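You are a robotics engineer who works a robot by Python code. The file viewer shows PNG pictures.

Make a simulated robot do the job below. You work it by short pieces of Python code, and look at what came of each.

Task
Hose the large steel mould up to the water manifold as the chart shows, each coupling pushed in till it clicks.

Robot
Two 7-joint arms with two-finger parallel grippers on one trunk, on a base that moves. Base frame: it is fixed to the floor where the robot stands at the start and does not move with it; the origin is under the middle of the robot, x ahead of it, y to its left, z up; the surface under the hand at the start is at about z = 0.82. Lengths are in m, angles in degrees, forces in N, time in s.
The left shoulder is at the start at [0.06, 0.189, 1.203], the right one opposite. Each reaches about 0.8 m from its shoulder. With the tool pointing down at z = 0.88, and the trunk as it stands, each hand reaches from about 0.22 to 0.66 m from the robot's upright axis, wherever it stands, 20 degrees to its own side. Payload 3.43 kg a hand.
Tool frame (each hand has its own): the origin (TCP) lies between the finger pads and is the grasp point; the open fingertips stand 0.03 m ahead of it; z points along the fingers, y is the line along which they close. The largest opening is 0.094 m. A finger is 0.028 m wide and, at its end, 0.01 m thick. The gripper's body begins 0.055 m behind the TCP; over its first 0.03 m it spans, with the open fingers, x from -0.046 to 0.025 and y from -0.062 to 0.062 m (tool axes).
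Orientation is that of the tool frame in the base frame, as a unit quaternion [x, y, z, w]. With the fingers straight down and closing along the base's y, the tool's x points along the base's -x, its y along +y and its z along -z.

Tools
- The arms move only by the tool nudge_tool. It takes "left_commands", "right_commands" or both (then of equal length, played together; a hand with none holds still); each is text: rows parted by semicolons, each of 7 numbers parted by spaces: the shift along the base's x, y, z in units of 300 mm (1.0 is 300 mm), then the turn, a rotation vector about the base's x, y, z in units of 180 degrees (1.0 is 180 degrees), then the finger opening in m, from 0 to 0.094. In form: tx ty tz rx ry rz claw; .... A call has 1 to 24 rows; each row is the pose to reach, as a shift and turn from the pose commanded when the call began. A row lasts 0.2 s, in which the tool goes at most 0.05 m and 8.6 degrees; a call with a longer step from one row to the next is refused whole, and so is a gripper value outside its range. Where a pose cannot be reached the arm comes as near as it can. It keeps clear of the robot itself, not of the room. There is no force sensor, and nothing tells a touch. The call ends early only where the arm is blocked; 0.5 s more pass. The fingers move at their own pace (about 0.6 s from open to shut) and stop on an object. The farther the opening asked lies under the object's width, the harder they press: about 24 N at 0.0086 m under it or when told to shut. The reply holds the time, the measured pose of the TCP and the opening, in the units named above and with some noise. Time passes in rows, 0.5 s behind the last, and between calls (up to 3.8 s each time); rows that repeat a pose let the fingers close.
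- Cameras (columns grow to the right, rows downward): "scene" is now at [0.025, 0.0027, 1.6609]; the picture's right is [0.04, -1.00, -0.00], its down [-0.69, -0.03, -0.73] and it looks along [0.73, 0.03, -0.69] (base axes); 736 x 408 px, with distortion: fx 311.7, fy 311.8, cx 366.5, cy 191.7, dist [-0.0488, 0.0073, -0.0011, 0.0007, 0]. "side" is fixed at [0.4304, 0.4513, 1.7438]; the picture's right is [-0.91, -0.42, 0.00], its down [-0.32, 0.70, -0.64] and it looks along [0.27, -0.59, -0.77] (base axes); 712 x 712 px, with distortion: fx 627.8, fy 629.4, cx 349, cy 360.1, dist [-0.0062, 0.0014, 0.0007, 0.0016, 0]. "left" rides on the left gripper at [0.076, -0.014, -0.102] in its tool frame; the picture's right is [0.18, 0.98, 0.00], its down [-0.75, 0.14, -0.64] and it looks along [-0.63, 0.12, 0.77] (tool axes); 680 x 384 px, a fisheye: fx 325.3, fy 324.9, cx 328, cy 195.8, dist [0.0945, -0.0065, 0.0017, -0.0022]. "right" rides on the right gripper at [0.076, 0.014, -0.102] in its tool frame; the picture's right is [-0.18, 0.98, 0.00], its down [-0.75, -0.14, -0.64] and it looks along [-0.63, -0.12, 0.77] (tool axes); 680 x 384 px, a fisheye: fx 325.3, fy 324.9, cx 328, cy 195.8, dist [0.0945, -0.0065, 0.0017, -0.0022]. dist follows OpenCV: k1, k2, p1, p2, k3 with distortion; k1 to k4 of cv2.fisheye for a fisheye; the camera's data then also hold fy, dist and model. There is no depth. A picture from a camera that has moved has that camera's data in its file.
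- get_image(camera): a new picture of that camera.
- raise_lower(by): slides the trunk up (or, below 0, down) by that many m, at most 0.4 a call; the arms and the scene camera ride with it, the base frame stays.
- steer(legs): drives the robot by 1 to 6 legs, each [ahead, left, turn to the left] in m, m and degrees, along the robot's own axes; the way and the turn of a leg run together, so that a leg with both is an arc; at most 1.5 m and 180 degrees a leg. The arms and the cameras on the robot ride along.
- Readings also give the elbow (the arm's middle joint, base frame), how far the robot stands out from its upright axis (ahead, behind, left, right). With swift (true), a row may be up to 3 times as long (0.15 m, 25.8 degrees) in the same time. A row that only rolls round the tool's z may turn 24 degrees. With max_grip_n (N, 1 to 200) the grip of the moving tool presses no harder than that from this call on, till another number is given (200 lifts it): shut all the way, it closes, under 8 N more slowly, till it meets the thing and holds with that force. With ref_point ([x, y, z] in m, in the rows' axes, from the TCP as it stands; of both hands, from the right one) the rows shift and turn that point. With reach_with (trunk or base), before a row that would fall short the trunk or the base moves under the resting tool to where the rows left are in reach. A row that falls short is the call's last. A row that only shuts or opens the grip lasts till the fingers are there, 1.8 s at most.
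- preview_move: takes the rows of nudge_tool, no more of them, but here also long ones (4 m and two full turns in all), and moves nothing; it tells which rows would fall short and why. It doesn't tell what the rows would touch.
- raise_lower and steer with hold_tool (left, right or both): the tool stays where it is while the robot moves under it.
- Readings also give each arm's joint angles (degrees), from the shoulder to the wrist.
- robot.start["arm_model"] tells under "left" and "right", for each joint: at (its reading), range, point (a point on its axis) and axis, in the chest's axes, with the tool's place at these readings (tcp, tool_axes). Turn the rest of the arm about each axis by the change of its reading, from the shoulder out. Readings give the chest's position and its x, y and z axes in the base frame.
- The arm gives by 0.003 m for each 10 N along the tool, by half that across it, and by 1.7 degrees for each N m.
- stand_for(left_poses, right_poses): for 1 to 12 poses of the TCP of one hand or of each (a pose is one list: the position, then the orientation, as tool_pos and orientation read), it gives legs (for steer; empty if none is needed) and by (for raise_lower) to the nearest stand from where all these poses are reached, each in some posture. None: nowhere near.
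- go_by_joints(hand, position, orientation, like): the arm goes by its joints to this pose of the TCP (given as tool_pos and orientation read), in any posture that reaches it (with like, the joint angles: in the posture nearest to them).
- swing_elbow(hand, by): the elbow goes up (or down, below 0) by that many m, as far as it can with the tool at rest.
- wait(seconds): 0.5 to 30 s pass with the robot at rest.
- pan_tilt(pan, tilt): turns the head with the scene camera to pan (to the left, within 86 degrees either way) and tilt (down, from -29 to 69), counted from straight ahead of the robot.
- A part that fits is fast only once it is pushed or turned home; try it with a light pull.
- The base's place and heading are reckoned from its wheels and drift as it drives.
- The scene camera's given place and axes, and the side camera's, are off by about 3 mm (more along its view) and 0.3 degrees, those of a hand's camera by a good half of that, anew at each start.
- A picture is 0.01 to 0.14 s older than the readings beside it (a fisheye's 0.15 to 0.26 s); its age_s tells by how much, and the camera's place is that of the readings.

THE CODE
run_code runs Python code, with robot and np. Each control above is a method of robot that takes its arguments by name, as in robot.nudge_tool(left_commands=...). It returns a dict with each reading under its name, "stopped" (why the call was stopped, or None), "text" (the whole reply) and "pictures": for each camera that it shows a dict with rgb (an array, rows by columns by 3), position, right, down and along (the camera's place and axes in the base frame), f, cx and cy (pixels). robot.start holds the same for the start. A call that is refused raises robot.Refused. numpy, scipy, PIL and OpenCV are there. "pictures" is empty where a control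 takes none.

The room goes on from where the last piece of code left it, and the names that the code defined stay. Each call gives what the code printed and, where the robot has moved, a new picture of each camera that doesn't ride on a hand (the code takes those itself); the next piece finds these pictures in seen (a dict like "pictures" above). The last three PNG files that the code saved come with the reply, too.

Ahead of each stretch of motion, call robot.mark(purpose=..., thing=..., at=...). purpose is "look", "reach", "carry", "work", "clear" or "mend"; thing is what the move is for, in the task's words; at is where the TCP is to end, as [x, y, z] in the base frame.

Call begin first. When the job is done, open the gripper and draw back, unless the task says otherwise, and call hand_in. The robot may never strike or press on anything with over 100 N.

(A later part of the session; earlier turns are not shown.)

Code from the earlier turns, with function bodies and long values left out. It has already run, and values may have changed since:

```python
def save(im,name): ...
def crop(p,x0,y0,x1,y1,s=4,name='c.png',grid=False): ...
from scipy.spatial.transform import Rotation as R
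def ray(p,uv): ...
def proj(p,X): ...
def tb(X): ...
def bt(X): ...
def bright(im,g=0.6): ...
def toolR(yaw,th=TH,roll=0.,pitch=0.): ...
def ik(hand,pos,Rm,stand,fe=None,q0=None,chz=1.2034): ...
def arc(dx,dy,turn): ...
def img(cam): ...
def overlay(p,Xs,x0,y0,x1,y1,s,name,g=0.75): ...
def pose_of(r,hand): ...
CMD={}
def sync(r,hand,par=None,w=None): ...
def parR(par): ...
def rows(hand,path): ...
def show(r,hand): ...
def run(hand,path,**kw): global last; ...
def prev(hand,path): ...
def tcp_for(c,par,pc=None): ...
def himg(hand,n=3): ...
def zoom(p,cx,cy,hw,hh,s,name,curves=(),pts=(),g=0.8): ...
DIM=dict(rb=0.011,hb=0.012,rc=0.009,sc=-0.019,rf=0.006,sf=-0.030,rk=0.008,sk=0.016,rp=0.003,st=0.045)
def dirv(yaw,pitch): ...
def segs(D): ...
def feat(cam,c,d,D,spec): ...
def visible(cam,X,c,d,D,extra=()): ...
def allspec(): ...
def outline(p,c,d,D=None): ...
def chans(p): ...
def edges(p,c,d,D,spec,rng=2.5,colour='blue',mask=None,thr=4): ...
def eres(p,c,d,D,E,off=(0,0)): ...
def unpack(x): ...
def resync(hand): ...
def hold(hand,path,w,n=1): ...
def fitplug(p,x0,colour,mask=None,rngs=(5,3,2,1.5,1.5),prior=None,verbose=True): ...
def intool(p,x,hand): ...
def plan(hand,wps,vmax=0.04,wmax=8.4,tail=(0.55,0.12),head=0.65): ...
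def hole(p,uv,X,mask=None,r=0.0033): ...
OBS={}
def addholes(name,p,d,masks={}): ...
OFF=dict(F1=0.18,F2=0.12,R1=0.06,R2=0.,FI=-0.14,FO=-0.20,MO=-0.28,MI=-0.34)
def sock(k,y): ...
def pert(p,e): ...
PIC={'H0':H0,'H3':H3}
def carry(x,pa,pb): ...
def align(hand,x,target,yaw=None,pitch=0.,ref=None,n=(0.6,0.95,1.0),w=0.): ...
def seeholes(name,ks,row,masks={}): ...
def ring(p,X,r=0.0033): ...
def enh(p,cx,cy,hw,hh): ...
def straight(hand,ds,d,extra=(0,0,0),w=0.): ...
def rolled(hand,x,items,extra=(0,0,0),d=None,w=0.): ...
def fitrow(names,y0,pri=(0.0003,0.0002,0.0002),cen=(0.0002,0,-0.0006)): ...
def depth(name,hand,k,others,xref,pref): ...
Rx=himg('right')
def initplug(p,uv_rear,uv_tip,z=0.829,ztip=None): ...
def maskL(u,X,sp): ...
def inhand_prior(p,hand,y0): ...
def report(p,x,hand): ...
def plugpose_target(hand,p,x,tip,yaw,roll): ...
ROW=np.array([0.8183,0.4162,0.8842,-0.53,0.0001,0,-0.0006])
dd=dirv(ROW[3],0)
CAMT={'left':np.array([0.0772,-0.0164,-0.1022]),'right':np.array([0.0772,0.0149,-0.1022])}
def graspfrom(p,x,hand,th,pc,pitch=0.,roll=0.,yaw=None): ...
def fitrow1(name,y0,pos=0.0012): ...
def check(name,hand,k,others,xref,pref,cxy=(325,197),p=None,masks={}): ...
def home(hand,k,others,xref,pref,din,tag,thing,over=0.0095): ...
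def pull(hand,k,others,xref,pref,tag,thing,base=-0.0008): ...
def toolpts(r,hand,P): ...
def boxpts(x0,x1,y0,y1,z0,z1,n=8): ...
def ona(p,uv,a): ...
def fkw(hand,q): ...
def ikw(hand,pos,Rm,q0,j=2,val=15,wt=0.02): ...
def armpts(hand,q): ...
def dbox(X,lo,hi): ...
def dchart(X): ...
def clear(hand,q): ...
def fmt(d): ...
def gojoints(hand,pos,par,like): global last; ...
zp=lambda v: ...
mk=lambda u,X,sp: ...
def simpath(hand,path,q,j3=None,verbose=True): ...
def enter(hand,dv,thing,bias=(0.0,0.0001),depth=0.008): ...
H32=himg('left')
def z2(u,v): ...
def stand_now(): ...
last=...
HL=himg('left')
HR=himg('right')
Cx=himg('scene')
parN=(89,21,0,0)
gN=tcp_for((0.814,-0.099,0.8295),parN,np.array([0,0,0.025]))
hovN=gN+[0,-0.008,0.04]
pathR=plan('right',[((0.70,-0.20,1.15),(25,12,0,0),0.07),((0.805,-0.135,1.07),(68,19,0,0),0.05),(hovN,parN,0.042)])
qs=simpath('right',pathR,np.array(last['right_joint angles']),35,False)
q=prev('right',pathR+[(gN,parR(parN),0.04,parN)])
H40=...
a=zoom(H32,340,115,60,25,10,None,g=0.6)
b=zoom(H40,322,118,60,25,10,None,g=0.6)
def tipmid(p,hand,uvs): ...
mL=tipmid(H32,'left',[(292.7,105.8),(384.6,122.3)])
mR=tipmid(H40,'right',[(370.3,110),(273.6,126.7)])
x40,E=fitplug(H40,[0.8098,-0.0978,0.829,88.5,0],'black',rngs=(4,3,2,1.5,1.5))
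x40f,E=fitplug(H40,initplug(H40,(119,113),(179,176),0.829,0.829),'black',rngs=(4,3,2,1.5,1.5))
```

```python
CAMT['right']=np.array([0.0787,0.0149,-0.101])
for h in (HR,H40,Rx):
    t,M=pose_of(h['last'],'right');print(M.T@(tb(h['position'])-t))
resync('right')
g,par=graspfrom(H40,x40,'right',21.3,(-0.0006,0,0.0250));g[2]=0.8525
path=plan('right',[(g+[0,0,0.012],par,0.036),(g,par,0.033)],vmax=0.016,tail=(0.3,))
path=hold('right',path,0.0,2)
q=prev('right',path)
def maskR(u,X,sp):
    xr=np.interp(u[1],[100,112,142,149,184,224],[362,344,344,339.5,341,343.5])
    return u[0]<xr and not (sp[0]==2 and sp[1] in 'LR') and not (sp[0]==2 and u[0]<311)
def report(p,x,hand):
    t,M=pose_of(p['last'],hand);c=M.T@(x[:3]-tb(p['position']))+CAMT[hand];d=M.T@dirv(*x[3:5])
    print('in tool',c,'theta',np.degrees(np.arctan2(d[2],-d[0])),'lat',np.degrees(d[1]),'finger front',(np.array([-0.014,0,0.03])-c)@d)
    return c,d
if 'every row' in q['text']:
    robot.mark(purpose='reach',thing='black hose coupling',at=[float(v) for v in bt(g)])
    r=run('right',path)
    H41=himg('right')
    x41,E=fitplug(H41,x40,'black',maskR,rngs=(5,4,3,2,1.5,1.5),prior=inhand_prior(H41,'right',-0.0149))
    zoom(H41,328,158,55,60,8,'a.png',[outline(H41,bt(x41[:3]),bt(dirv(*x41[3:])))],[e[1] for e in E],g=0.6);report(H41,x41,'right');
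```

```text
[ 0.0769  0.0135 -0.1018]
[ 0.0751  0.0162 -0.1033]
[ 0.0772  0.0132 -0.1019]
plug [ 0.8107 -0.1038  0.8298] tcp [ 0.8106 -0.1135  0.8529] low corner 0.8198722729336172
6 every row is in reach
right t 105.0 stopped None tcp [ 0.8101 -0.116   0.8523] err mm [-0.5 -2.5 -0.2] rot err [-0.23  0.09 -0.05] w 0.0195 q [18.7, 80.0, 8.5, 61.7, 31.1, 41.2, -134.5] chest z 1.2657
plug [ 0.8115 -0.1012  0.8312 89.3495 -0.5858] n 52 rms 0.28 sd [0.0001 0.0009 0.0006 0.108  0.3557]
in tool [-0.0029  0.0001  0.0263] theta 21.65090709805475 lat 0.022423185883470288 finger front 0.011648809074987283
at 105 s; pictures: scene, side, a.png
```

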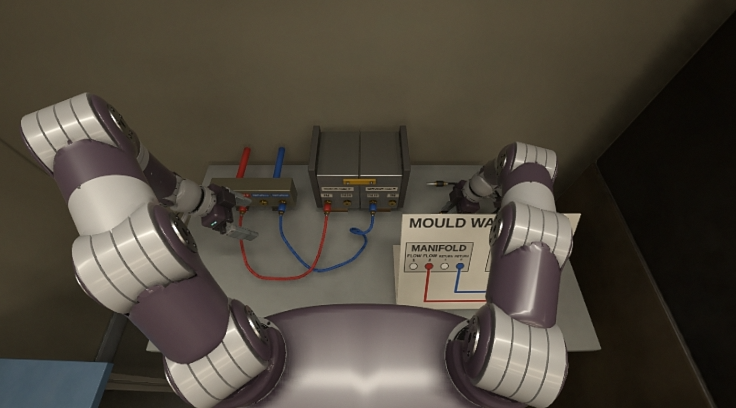

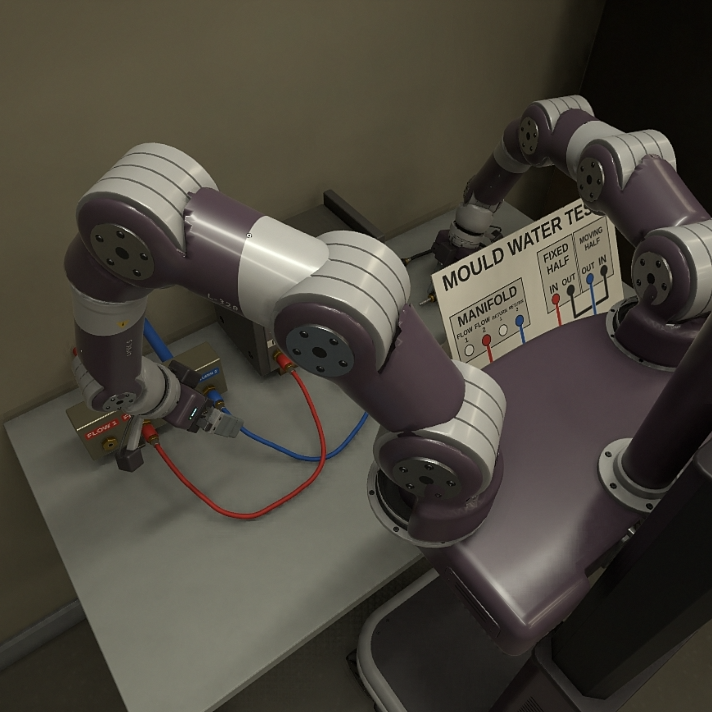

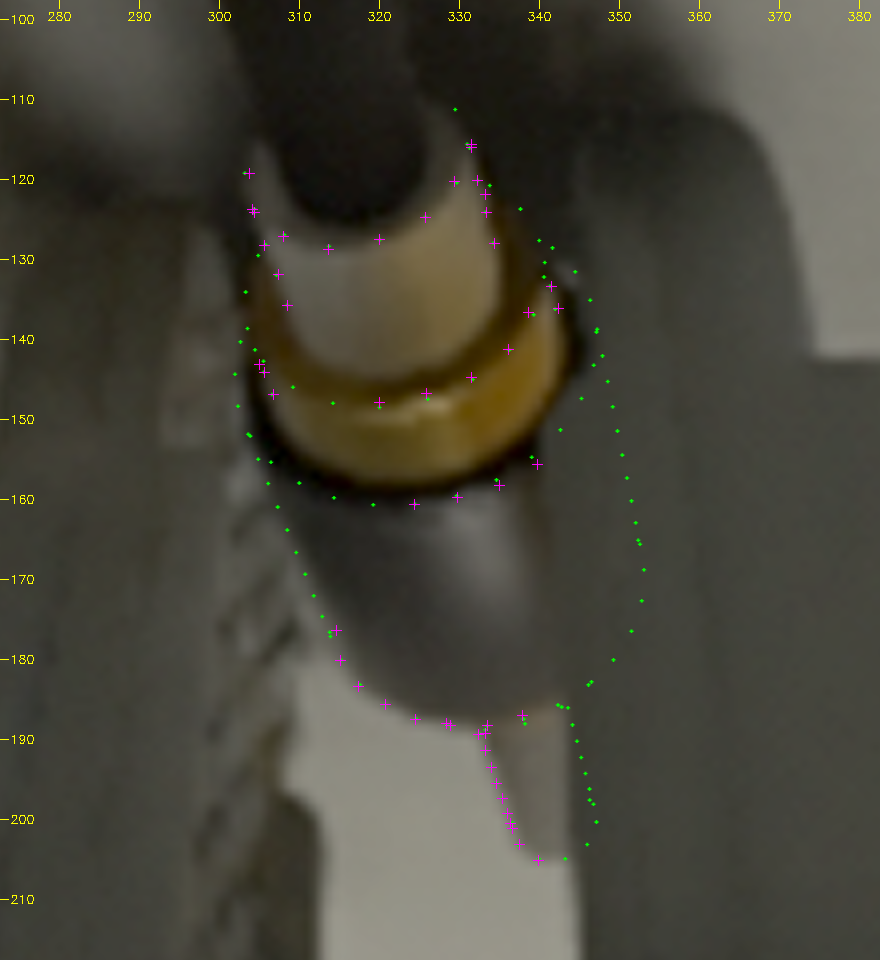

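```python
def plugpose_target(hand,p,x,tip,yaw,roll):
    t,M=pose_of(p['last'],hand)
    c=M.T@(x[:3]-tb(p['position']))+CAMT[hand];d=M.T@dirv(*x[3:5])
    th=np.degrees(np.arctan2(d[2],-d[0]));par=np.array([yaw,th,roll,0.])
    for i in range(4):
        dw=parR(par)@d;par[0]+=yaw-np.degrees(np.arctan2(dw[1],dw[0]));par[3]+=np.degrees(np.arcsin(dw[2]))
    return np.array(tip)-parR(par)@(c+d*DIM['st']),par
resync('right');p0=CMD['right']['p'];par0=CMD['right']['par']
pre,par=plugpose_target('right',H41,x41,sock('FO',ROW)+[-0.013,0.0,0.0],ROW[3],0);print(pre,par)
pathF=plan('right',[(p0+[-0.004,0.002,0.06],(88,21,0,0),0),((0.79,-0.06,1.04),(74,18,0,0),0),((0.78,0.04,1.085),(42,16,0,0),0),((0.762,0.145,1.045),(10,18,0,0),0),((0.748,0.205,0.965),(1,21,0,0),0),(pre,par,0)],vmax=0.04)
ext=[(pathF[-1][0]+dd*s,pathF[-1][1],0,par) for s in (0.02,0.042)]
qs=simpath('right',pathF+ext,np.array(last['right_joint angles']),8)
q=prev('right',pathF+ext+[(pathF[-1][0]+dd*0.053,pathF[-1][1],0,par)])
```

```text
[0.7465 0.2165 0.907 ] [-0.5524 21.6509  0.     -0.    ]
[ 0.809 -0.116  0.877] [89. 21.  0.  0.] [  19.   76.    8.   66.   31.   41. -135.] 0.0 chart 0.076 mould 0.128
[ 0.806 -0.114  0.916] [88. 21.  0.  0.] [  19.   69.    8.   73.   32.   41. -134.] 0.0 chart 0.085 mould 0.126
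[ 0.802 -0.106  0.954] [86. 20.  0.  0.] [  18.   62.    8.   80.   32.   40. -131.] 0.0 chart 0.067 mould 0.119
[ 0.797 -0.092  0.99 ] [82. 20.  0.  0.] [  16.   55.    8.   87.   33.   38. -126.] 0.0 chart 0.055 mould 0.107
[ 0.793 -0.074  1.023] [78. 19.  0.  0.] [  14.   48.    8.   93.   33.   36. -120.] 0.0 chart 0.049 mould 0.090
[ 0.788 -0.048  1.05 ] [70. 18.  0.  0.] [  10.   42.    8.   99.   34.   33. -110.] 0.0 chart 0.045 mould 0.067
[ 0.786 -0.023  1.067] [62. 17.  0.  0.] [  6.  38.   8. 103.  34.  29. -99.] 0.0 chart 0.049 mould 0.046
[0.784 0.002 1.078] [54. 16.  0.  0.] [  2.  35.   8. 106.  33.  26. -86.] 0.0 chart 0.055 mould 0.035
[0.781 0.027 1.084] [46. 16.  0.  0.] [ -3.  33.   8. 108.  31.  22. -72.] 0.0 chart 0.060 mould 0.033
[0.778 0.052 1.084] [38. 16.  0.  0.] [ -8.  33.   8. 109.  27.  18. -56.] 0.0 chart 0.060 mould 0.029
[0.775 0.077 1.079] [30. 16.  0.  0.] [-12.  33.   8. 110.  22.  14. -38.] 0.0 chart 0.061 mould 0.025
[0.77  0.101 1.069] [22. 17.  0.  0.] [-17.  34.   8. 111.   9.  10. -13.] 0.0 chart 0.050 mould 0.021
[0.765 0.129 1.055] [14. 18.  0.  0.] [-23.  37.   8. 110. -19.   8.  27.] 0.0 chart 0.038 mould 0.024
[0.759 0.16  1.033] [ 7. 19.  0.  0.] [-29.  41.   8. 108. -51.   8.  71.] 0.0 chart 0.041 mould 0.033
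[0.753 0.185 1.004] [ 4. 20.  0.  0.] [-33.  46.   8. 106. -77.  10. 104.] 0.0 chart 0.052 mould 0.040
[0.748 0.203 0.97 ] [ 1. 21.  0.  0.] [-37.  53.   8. 102. -92.  12. 125.] 0.0 chart 0.067 mould 0.045
[0.747 0.213 0.933] [-0. 21.  0. -0.] [ -38.   59.    8.   98. -102.   13.  138.] 0.0 chart 0.083 mould 0.047
[0.747 0.216 0.912] [-1. 22.  0. -0.] [ -39.   63.    8.   96. -106.   14.  143.] 0.0 chart 0.091 mould 0.047
[0.747 0.217 0.907] [-1. 22.  0. -0.] [ -39.   64.    8.   95. -107.   14.  144.] 0.0 chart 0.092 mould 0.047
[0.767 0.216 0.907] [-1. 22.  0. -0.] [-37.  65.   8.  91. -95.  13. 130.] 0.0 chart 0.097 mould 0.027
[0.789 0.216 0.907] [-1. 22.  0. -0.] [-35.  66.   8.  86. -80.  12. 113.] 0.0 chart 0.102 mould 0.005
worst chart 0.038 mould 0.005 manif 0.110 low 0.024 wall 0.149
22 every row is in reach
at 105 s; pictures: scene, side
```

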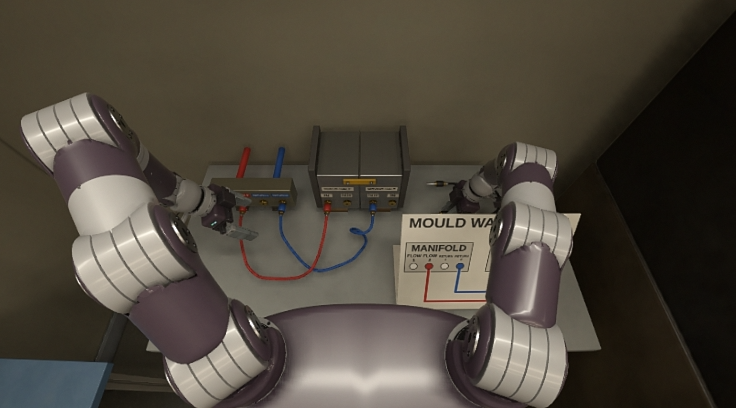

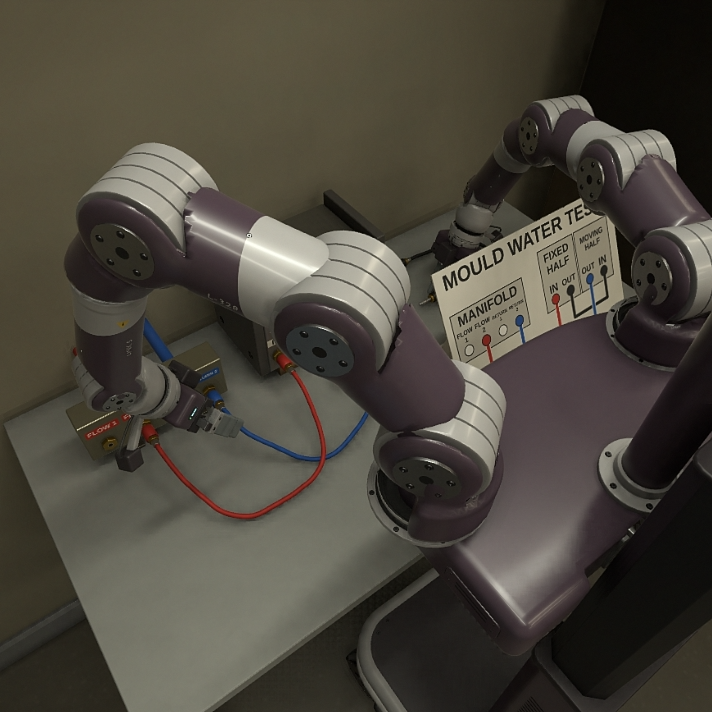

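```python
pathF=plan('right',[(p0+[-0.004,0.002,0.06],(88,21,0,0),0),((0.79,-0.06,1.04),(74,18,0,0),0),((0.775,0.04,1.09),(42,16,0,0),0),((0.748,0.15,1.05),(10,18,0,0),0),((0.74,0.207,0.965),(1,21,0,0),0),(pre,par,0)],vmax=0.04)
ext=[(pathF[-1][0]+dd*s,pathF[-1][1],0,par) for s in (0.02,0.042)]
qs=simpath('right',pathF+ext,np.array(last['right_joint angles']),8,False)
q=prev('right',pathF+ext+[(pathF[-1][0]+dd*0.053,pathF[-1][1],0,par)])
if 'every row' in q['text']:
    robot.mark(purpose='carry',thing='black hose coupling to the fixed half OUT',at=[float(v) for v in bt(pre)])
    r=run('right',pathF)
    H42,x42,y42=check('H42','right','FO',['MI','R1'],x41,H41,(335,203))
    HL=himg('left');crop(bright(HL['rgb'],0.8),160,60,440,260,5,'c.png')
```

```text
worst chart 0.044 mould 0.005 manif 0.110 low 0.024 wall 0.149
22 every row is in reach
right t 109.9 stopped None tcp [0.7477 0.2194 0.9078] err mm [1.2 2.9 0.8] rot err [-0.23  0.23 -0.06] w 0.0196 q [-39.0, 41.5, 55.3, 58.8, -61.7, 15.2, 97.6] chest z 1.2647
MI [142.9736 233.0598] 3.02 pred [145.714  229.9741]
row [ 0.818   0.4146  0.8865 -0.5556] sd [0.0009 0.0009 0.0005 0.1329] rms 0.81
plug [ 0.7619  0.2204  0.8865 -0.4335 -0.1776] tip-sock mm [-9.65  5.55  0.34]
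at 110 s; pictures: scene, side, a.png, b.png, c.png
```

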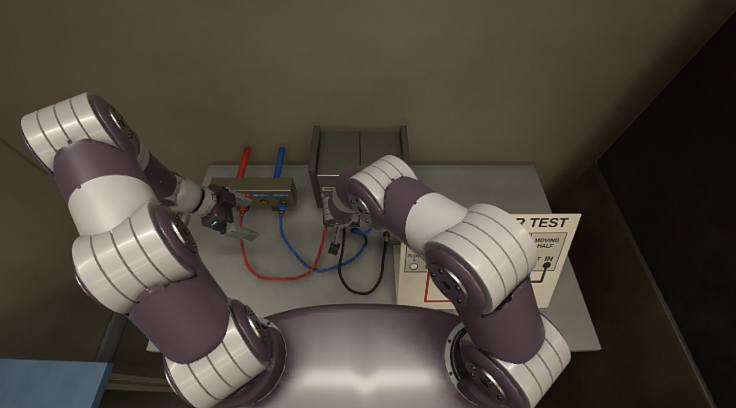

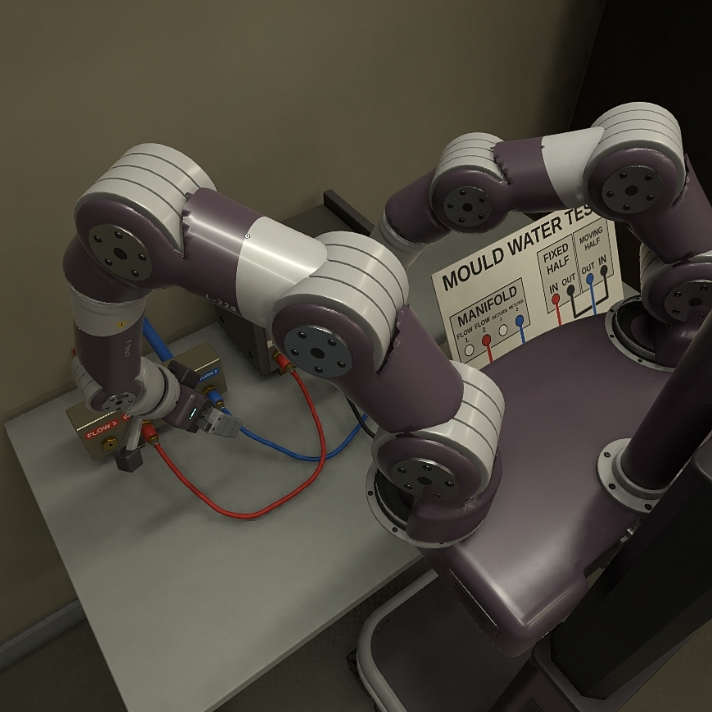

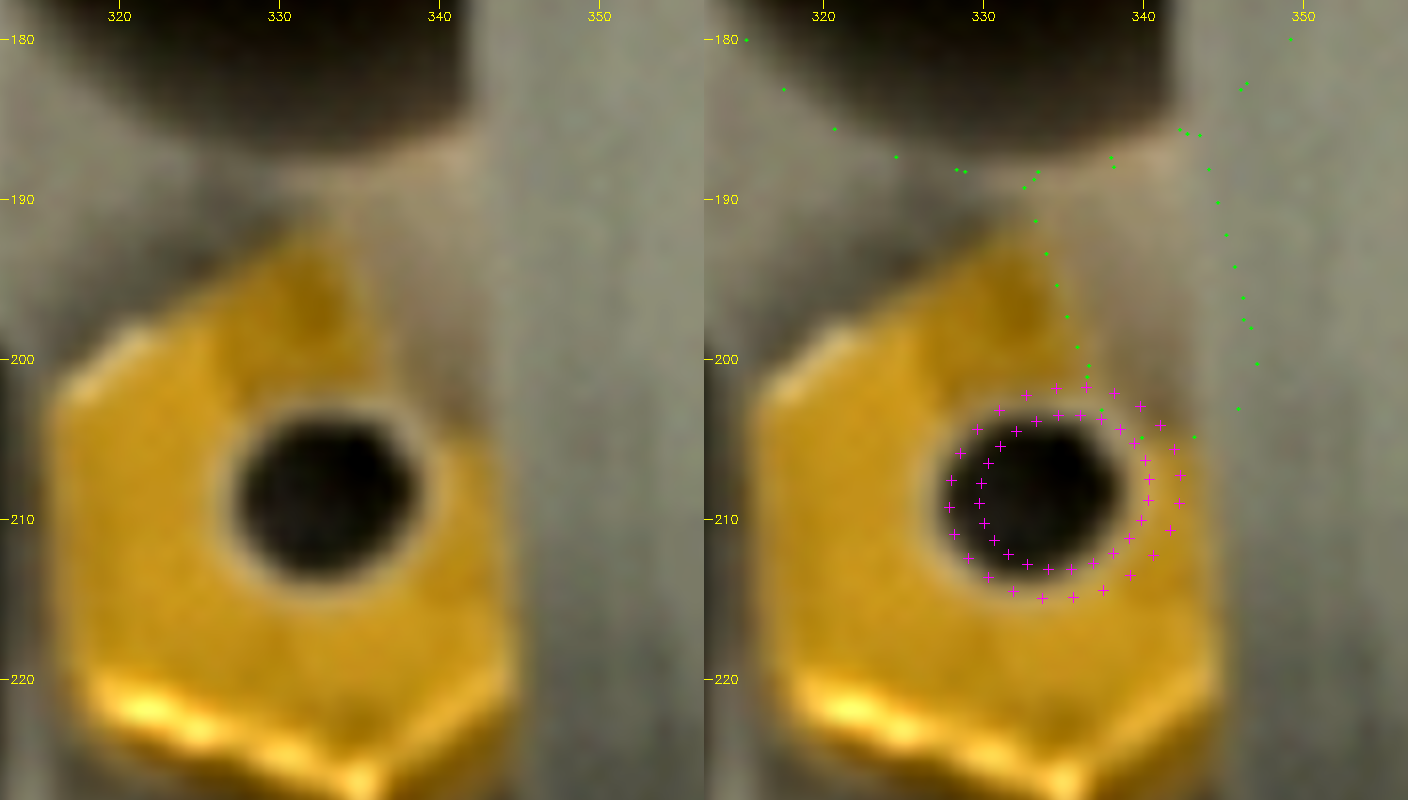

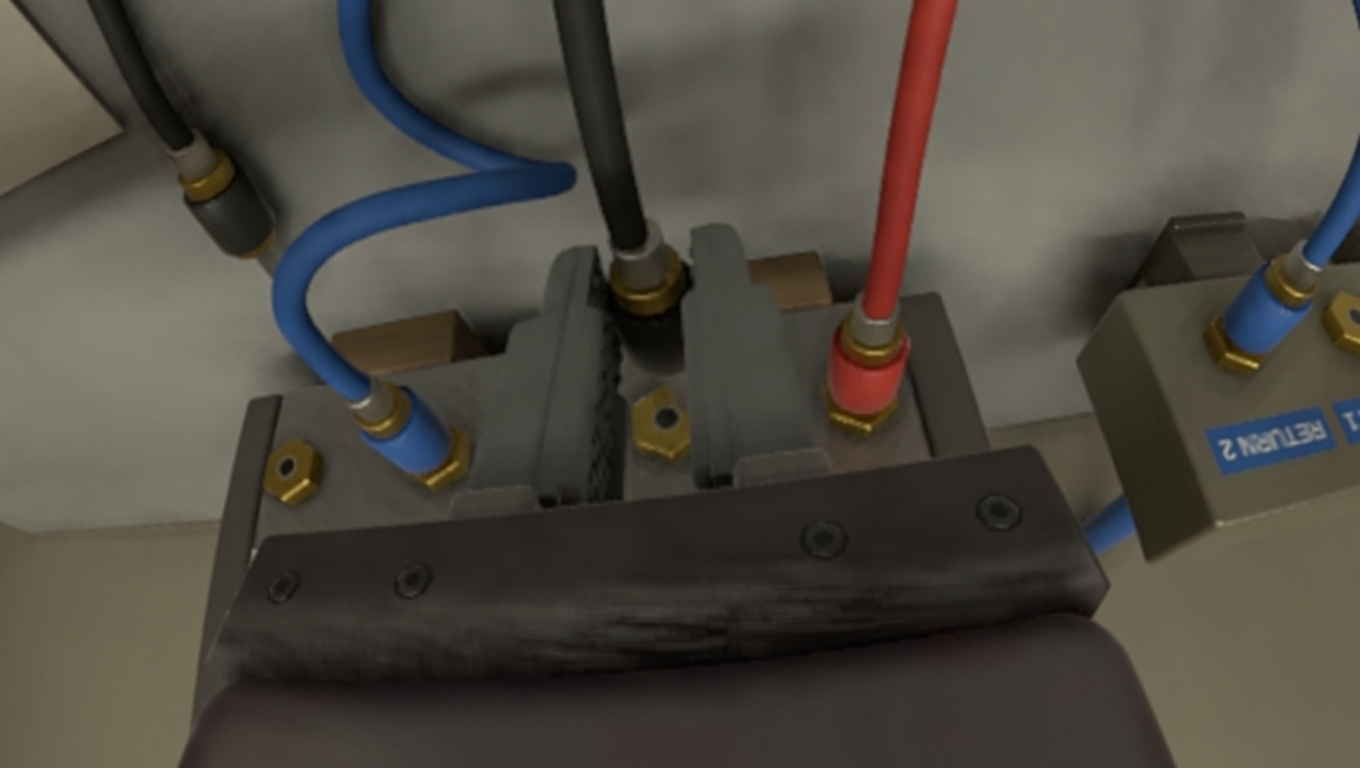

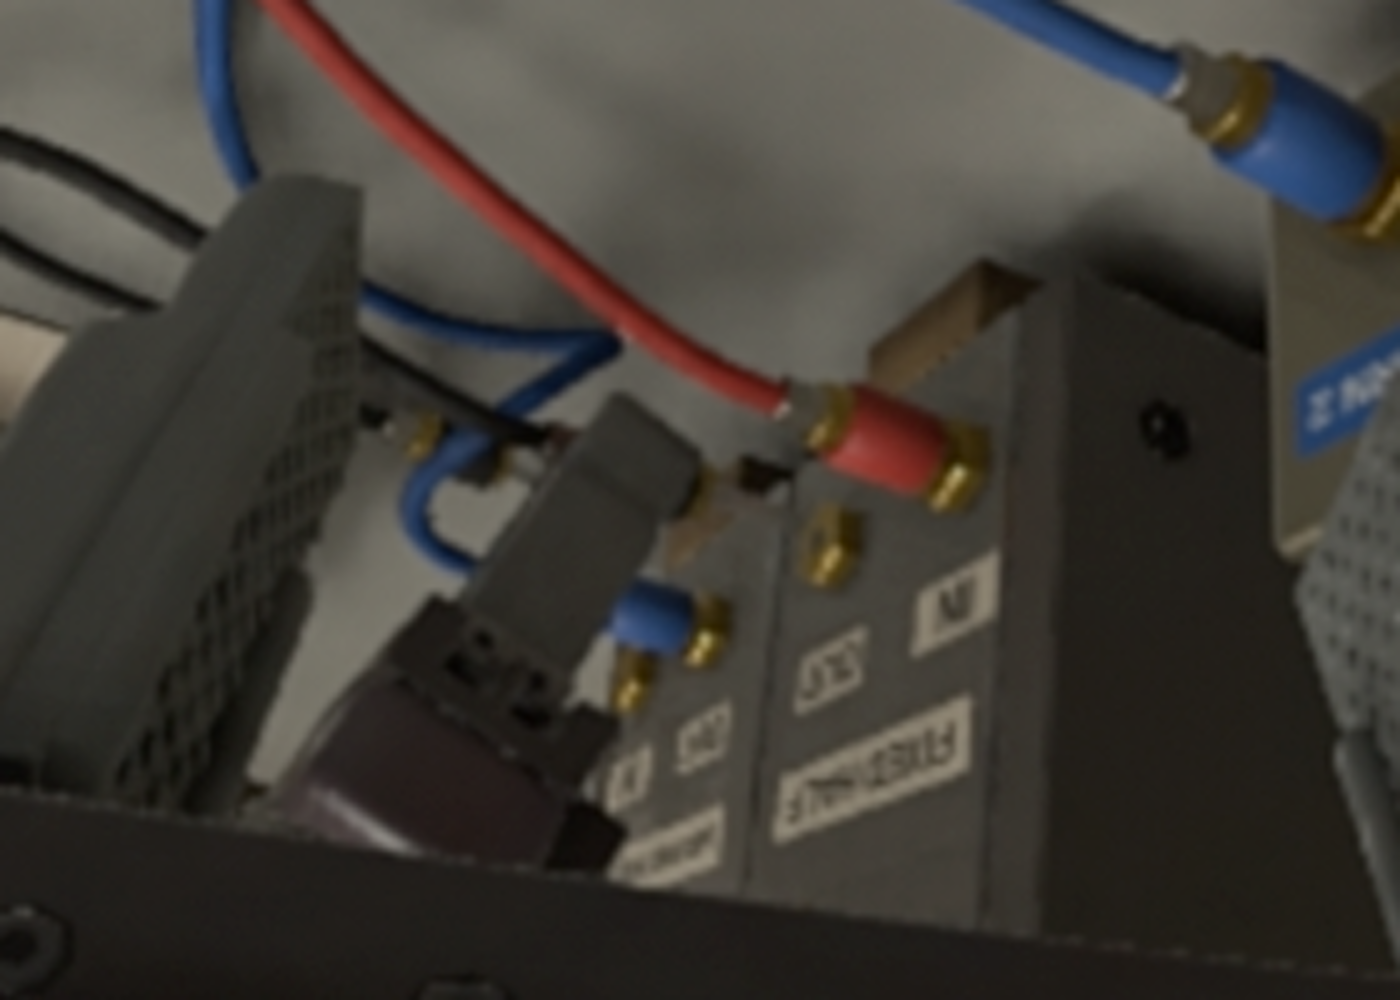

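```python
import inspect
H43,x43,y43=check('H43','right','FO',['FO','MI'],x41,H41,(335,203))
print(y43, sock('FO',y43), sock('MI',y43))
q=np.array(last['right_joints'] if 'right_joints' in last else [0]); print(last.keys())
```

```text
FO [332.8139 208.6304] 3.33 pred [337.48   204.6777]
MI [142.9802 233.0524] 3.02 pred [145.714  229.9741]
row [ 0.8193  0.4131  0.8858 -0.5002] sd [0.0006 0.0002 0.0003 0.0998] rms 0.94
plug [ 0.7619  0.2204  0.8865 -0.4335 -0.1776] tip-sock mm [-11.16   7.1    1.1 ]
[ 0.8193  0.4131  0.8858 -0.5002  0.0002  0.     -0.0006] [0.8176 0.2129 0.8852] [0.8164 0.0729 0.8852]
dict_keys(['stopped', 'text', 'time_s', 'left_tool_pos', 'left_orientation', 'left_width', 'left_joint angles', 'left_elbow', 'right_tool_pos', 'right_orientation', 'right_width', 'right_joint angles', 'right_elbow', "right joints allow a turn about the tool's z of", 'trunk travel left (down, up)', 'robot x, y, heading', 'stands out', 'chest position', 'chest axes', 'head pan, tilt', 'pictures'])
at 110 s; pictures: a.png, b.png
```

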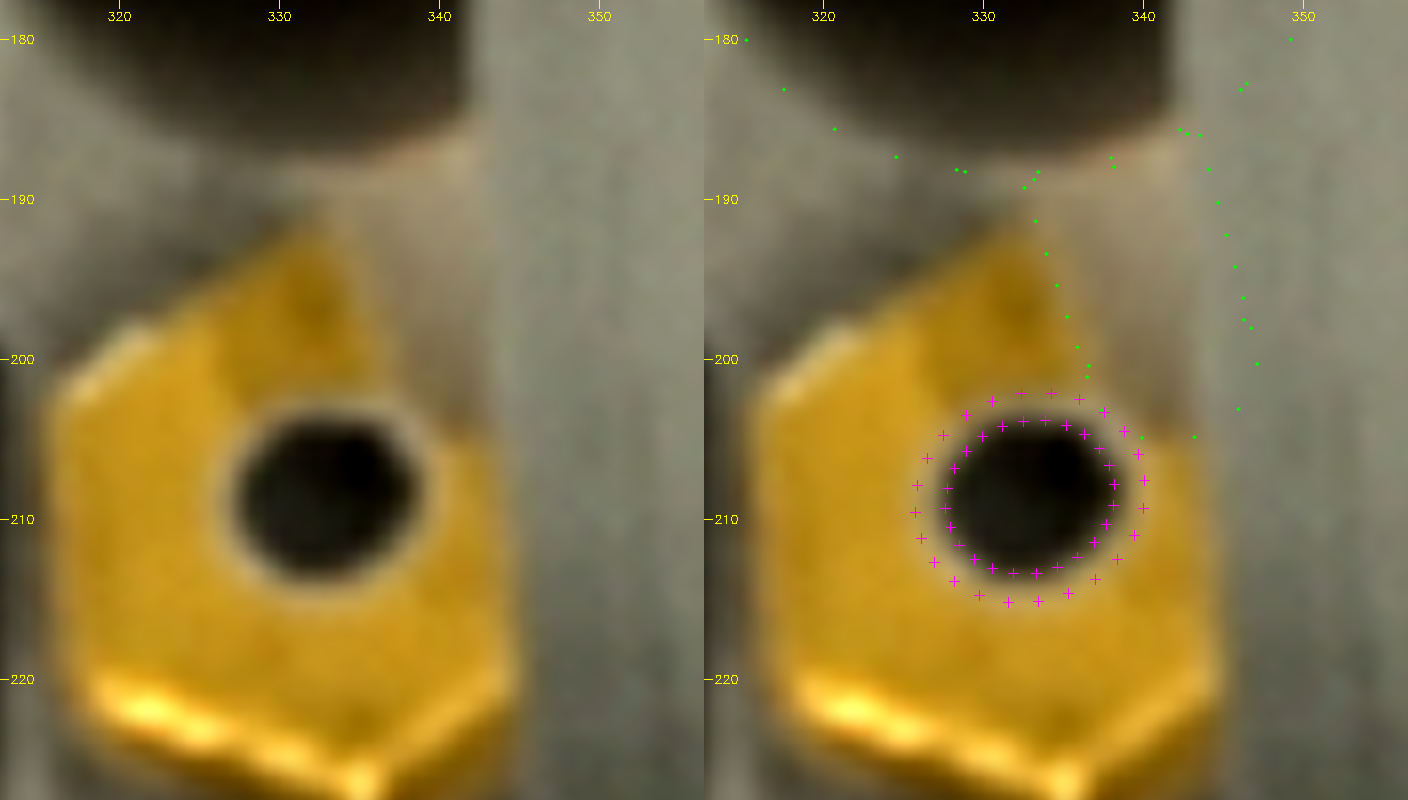

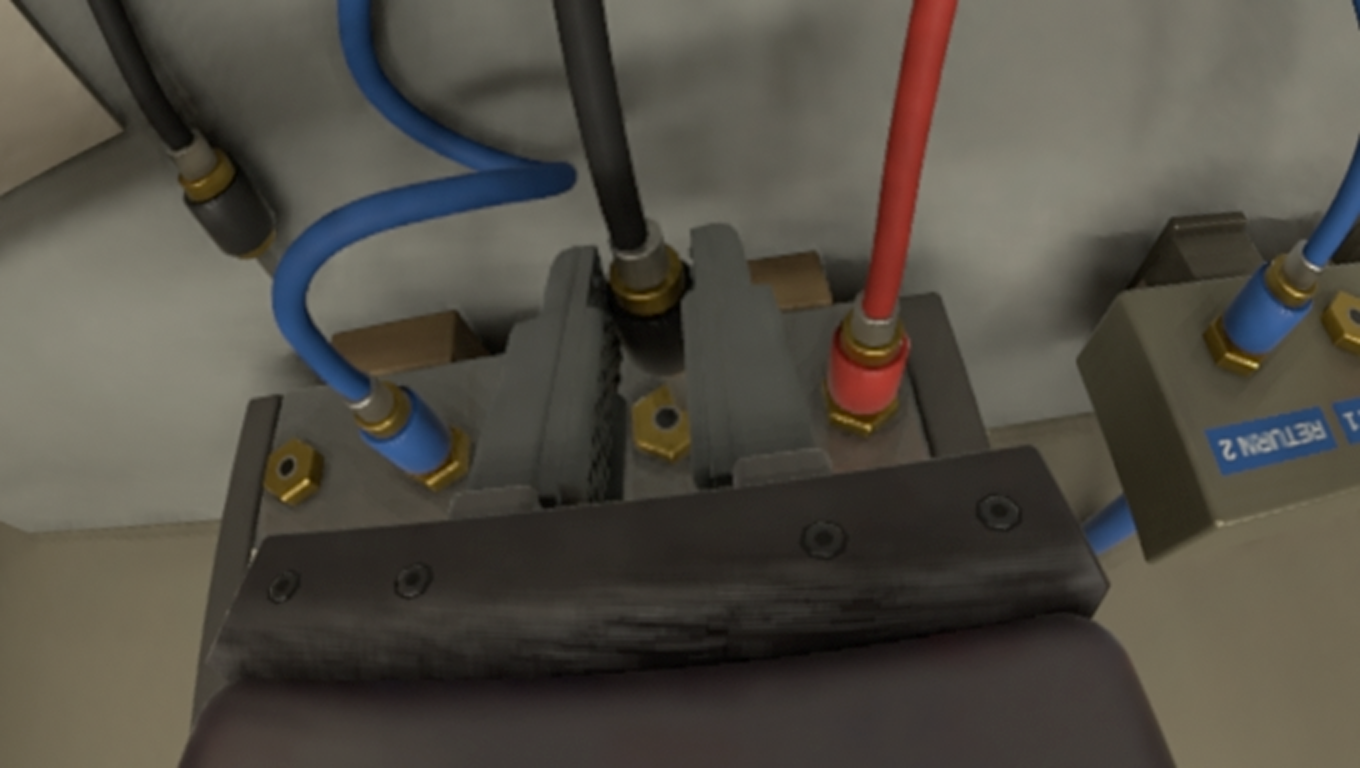

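```python
tgt=sock('FO',y43)-dd*0.005
path=align('right',x43,tgt,yaw=-0.53,pitch=0.)
qR=np.array(last['right_joint angles'],float)
full=path+[(path[-1][0]+dd*s,path[-1][1],0.,path[-1][3]) for s in (0.02,0.044)]
simpath('right',full,qR)
r=prev('right',full)
```

```text
[0.75  0.212 0.906] [-1. 22.  0. -0.] [-38.  42.  55.  60. -65.  14. 101.] 0.0 chart 0.090 mould 0.043
[0.752 0.21  0.906] [-1. 22.  0. -0.] [-38.  42.  55.  59. -66.  14. 101.] 0.0 chart 0.089 mould 0.041
[0.753 0.21  0.906] [-1. 22.  0. -0.] [-37.  42.  55.  59. -66.  14. 101.] 0.0 chart 0.089 mould 0.041
[0.773 0.209 0.906] [-1. 22.  0. -0.] [-36.  44.  55.  54. -55.  15.  87.] 0.0 chart 0.091 mould 0.021
[0.797 0.209 0.906] [-1. 22.  0. -0.] [-34.  46.  55.  47. -43.  18.  73.] 0.0 chart 0.097 mould 0.000
worst chart 0.089 mould 0.000 manif 0.116 low 0.053 wall 0.199
5 every row is in reach
at 110 s; pictures: scene, side
```

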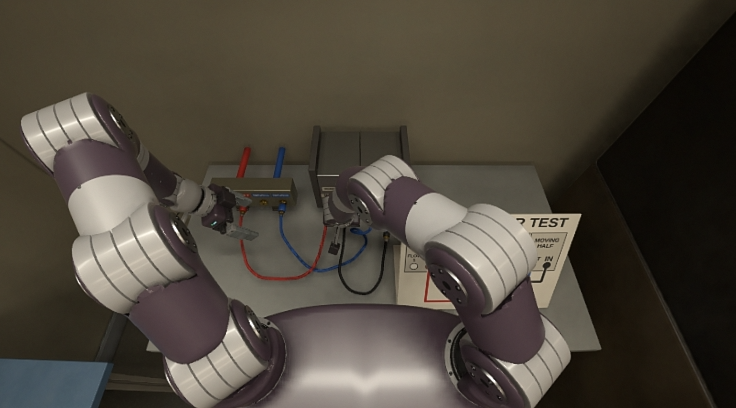

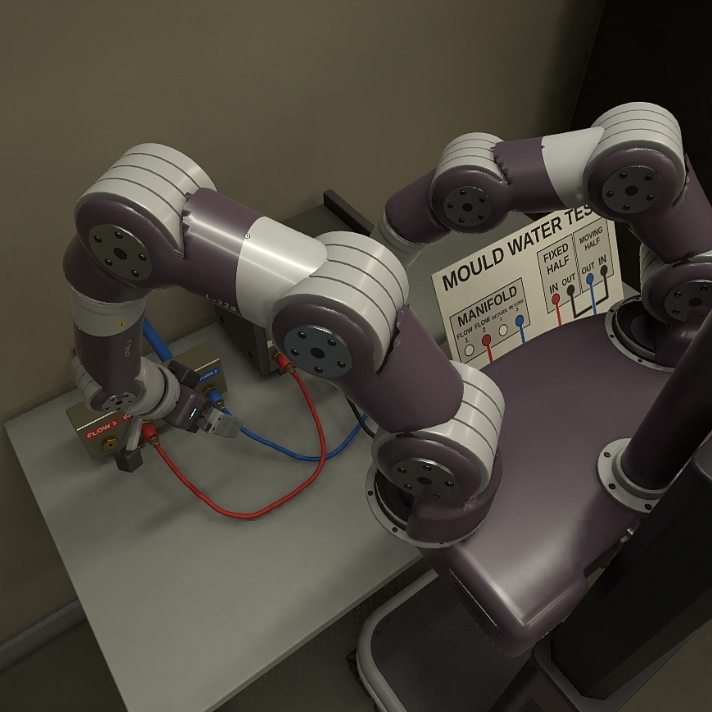

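```python
print(CMD['right']['p'],CMD['right']['par']);t,M=pose_of(last,'right');print(t, np.degrees(R.from_matrix(M@CMD['right']['M'].T).as_rotvec()))
pr=himg('right');t2,M2=pose_of(pr['last'],'right');print(t2,np.degrees(R.from_matrix(M2@CMD['right']['M'].T).as_rotvec()))
print(pr['last']['right_joint angles'])
pl=himg('left');crop(bright(pl['rgb'],0.8),0,0,680,384,2,'b.png')
for p_ in path: print(p_[0])
```

```text
[0.7465 0.2165 0.907 ] [-0.5524 21.6509  0.     -0.    ]
[0.7477 0.2194 0.9078] [-0.2251  0.229  -0.0591]
[0.7477 0.2194 0.9078] [-0.2251  0.229  -0.0591]
[-39.0, 41.5, 55.3, 58.8, -61.7, 15.2, 97.6]
[0.7502 0.2123 0.9062]
[0.7523 0.2099 0.9058]
[0.7526 0.2096 0.9057]
at 110 s; pictures: b.png
```

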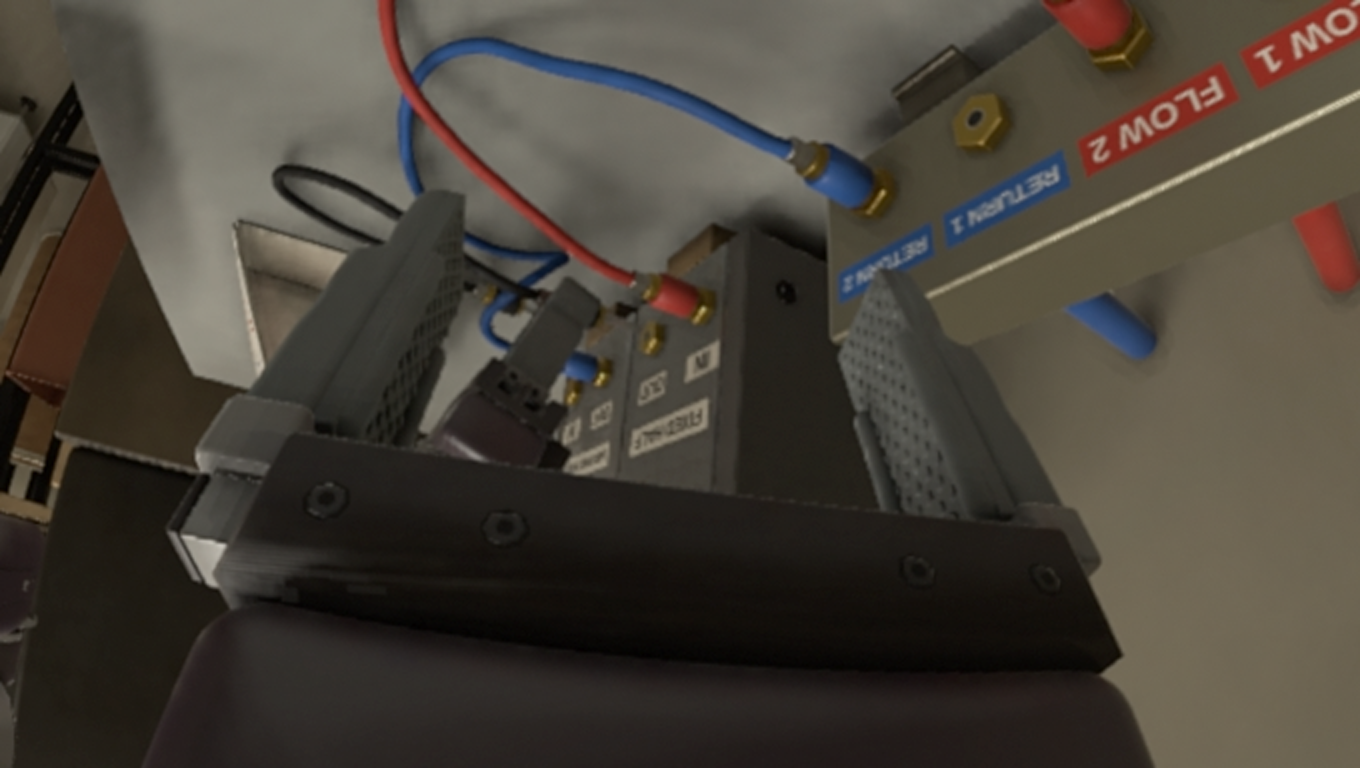

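```python
robot.mark(purpose='carry',thing='black hose coupling to fixed half OUT',at=[float(v) for v in bt(t+path[-1][0]-CMD['right']['p'])])
run('right',path)
H44,x44,y44=check('H44','right','FO',['MI'],x41,H41,(335,203))
print(pose_of(last,'right')[0],CMD['right']['p'])
```

```text
right t 110.7 stopped None tcp [0.7539 0.2128 0.906 ] err mm [1.3 3.3 0.3] rot err [ 0.36 -0.05  0.12] w 0.0196 q [-37.6, 40.6, 57.8, 57.2, -63.9, 14.4, 98.7] chest z 1.2647
MI [146.9333 233.5843] 3.0 pred [150.798  228.4811]
row [ 0.818   0.4139  0.8878 -0.5527] sd [0.0009 0.0008 0.0005 0.1332] rms 1.21
plug [ 0.7663  0.2122  0.8857 -0.5663  0.312 ] tip-sock mm [-5.27 -1.95 -1.37]
[0.7539 0.2128 0.906 ] [0.7526 0.2096 0.9057]
at 111 s; pictures: scene, side, a.png, b.png
```

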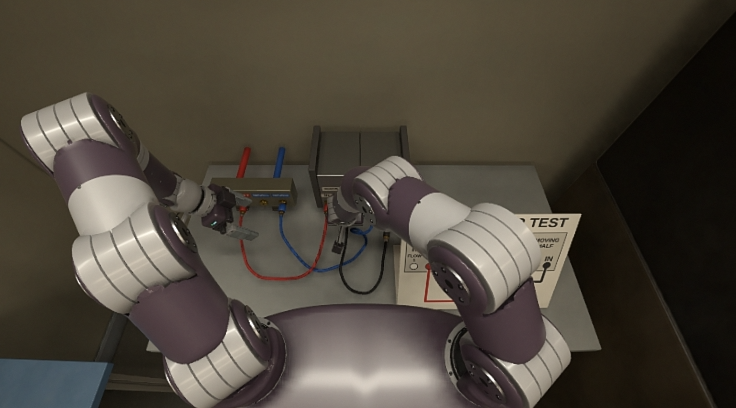

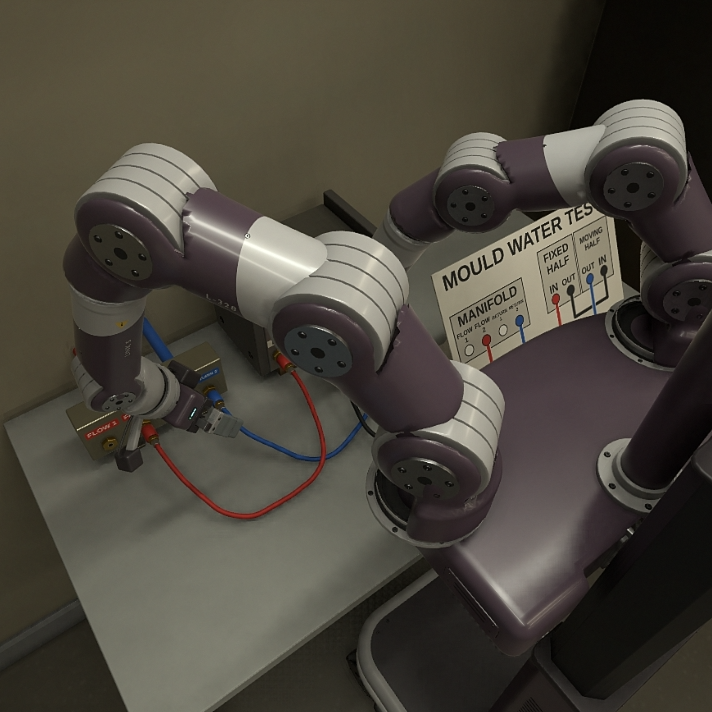

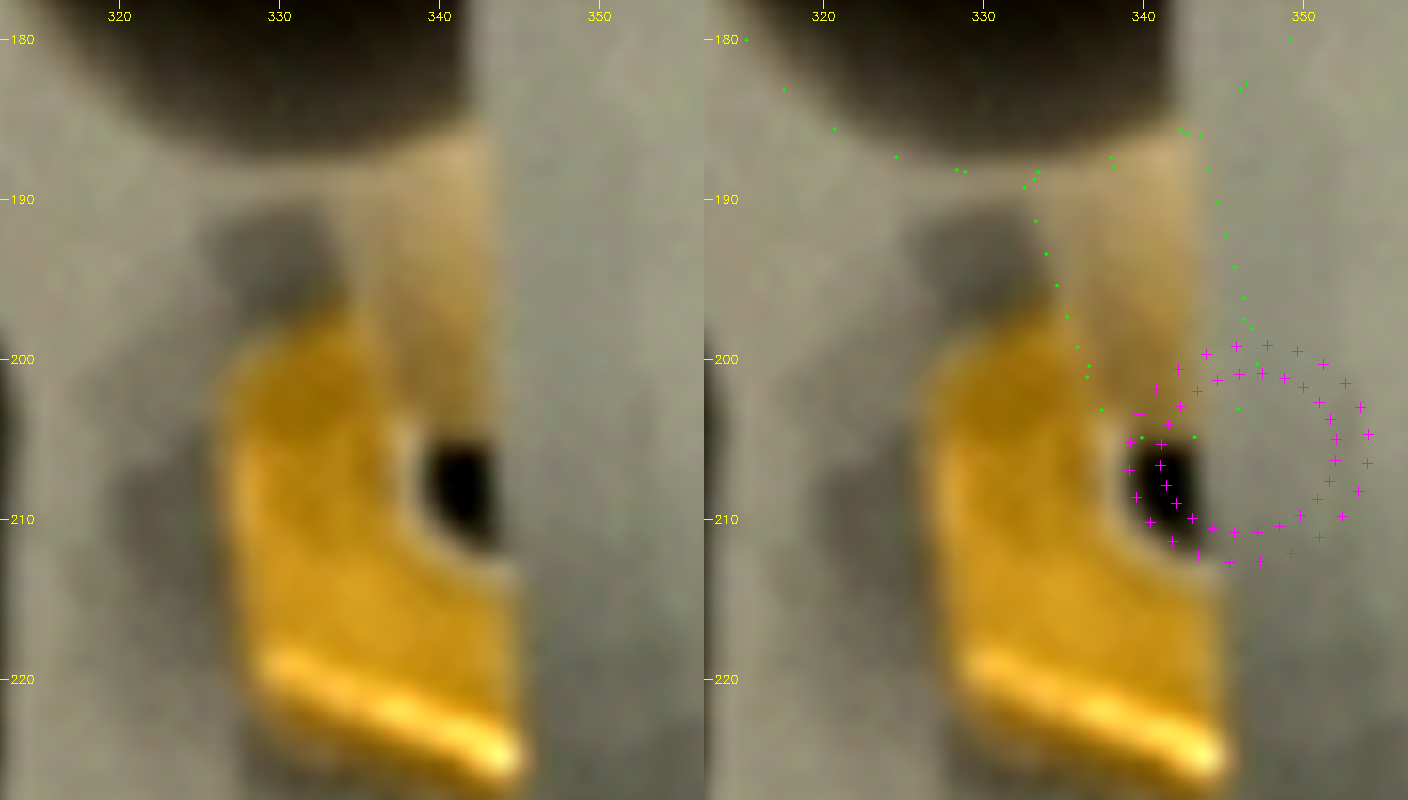

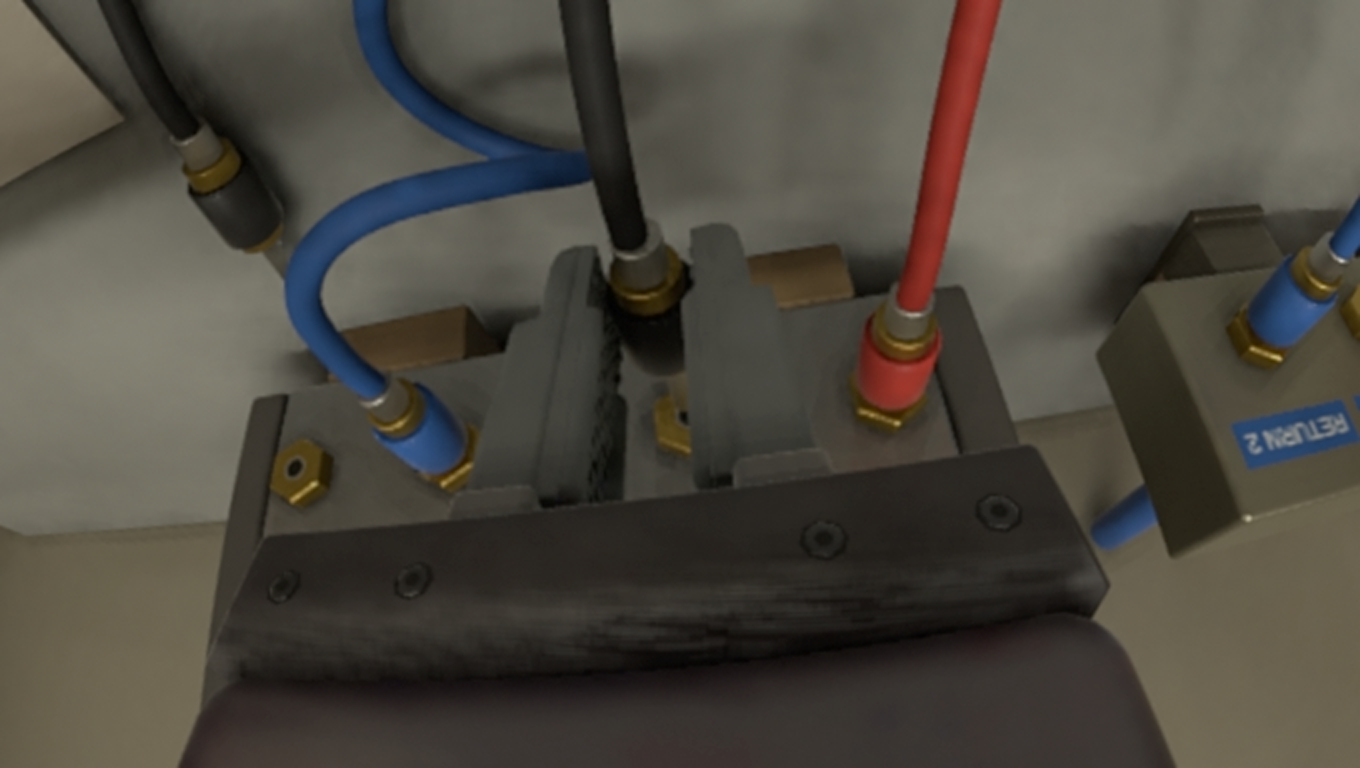

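```python
g=chans(H44)[...,0];g0=chans(H43)[...,0]
np.set_printoptions(linewidth=200)
print(np.round(g[202:216,335:347]*(255 if g.max()<2 else 1)).astype(int))
print(np.round(g0[201:217,324:341]*(255 if g.max()<2 else 1)).astype(int))
```

```text
[[52 53 51 48 46 47 47 49 51 51 50 48]
 [53 54 53 51 48 45 45 48 50 50 48 48]
 [55 56 57 56 49 43 43 44 47 49 48 47]
 [55 56 58 58 47 35 33 34 39 46 47 47]
 [54 54 56 55 39 23 17 18 29 41 46 46]
 [54 53 54 51 34 17  9  9 23 39 45 45]
 [55 53 53 51 35 17  8  8 21 37 44 45]
 [58 56 56 54 39 22 11 10 20 35 42 44]
 [59 59 60 58 47 33 20 15 22 34 41 44]
 [60 60 61 60 54 45 34 26 26 35 41 43]
 [63 61 60 60 59 56 49 40 37 40 41 42]
 [66 65 63 60 59 58 56 53 52 50 46 42]
 [68 67 65 62 59 58 58 57 56 53 47 42]
 [68 67 65 63 61 59 59 59 57 53 46 41]]
[[75 74 69 64 61 60 60 60 59 58 57 58 60 57 53 50 49]
 [75 75 72 66 61 59 60 58 56 56 57 58 60 58 54 51 49]
 [74 75 73 69 62 59 57 53 50 49 51 54 57 59 57 53 50]
 [74 75 73 70 63 54 45 37 32 32 33 36 41 51 58 57 53]
 [73 74 73 68 59 45 31 22 18 17 17 17 26 40 54 60 59]
 [73 72 71 63 49 33 22 17 14 14 12 11 16 29 45 59 66]
 [71 71 69 57 37 23 18 16 14 13 11 10 13 20 34 53 66]
 [71 70 66 52 31 20 18 17 16 14 12 11 12 17 29 51 66]
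 [71 70 65 51 30 21 19 18 18 15 15 14 15 19 32 53 67]
 [72 71 66 53 34 23 20 19 18 17 16 15 18 26 41 57 67]
 [73 73 69 59 43 28 21 19 19 17 17 18 24 36 51 62 68]
 [74 73 72 66 55 39 28 21 19 20 22 27 36 49 61 67 69]
 [74 73 73 71 67 55 42 32 29 30 35 43 53 62 67 68 69]
 [73 73 74 73 72 65 58 52 50 51 54 60 67 70 70 68 68]
 [74 74 74 73 72 70 69 68 67 68 69 70 72 73 73 70 69]
 [73 72 73 73 72 71 70 71 72 72 73 73 74 74 74 72 71]]
at 111 s; pictures: none, as the robot has not moved
```

```python
OBS['H44']['FO']=np.array([344.5,207.0])
y44=fitrow1('H44',y43);tip=x44[:3]+DIM['st']*dirv(*x44[3:]);dv=tip-sock('FO',y44);print(np.round(dv*1000,2))
```

```text
row [ 0.8203  0.4125  0.8873 -0.6759] sd [0.0006 0.0002 0.0003 0.0997] rms 0.84
[-7.21 -0.5  -0.82]
at 111 s; pictures: none, as the robot has not moved
```

```python
pl=himg('left')
u=proj(pl,bt(sock('FO',ROW)));print(u)
a=zoom(enh(pl,int(u[0])-8,int(u[1])-5,30,22),int(u[0])-8,int(u[1])-5,30,22,16,None,g=1)
save(a,'a.png')
```

```text
[321.2371 168.4243]
at 111 s; pictures: a.png
```

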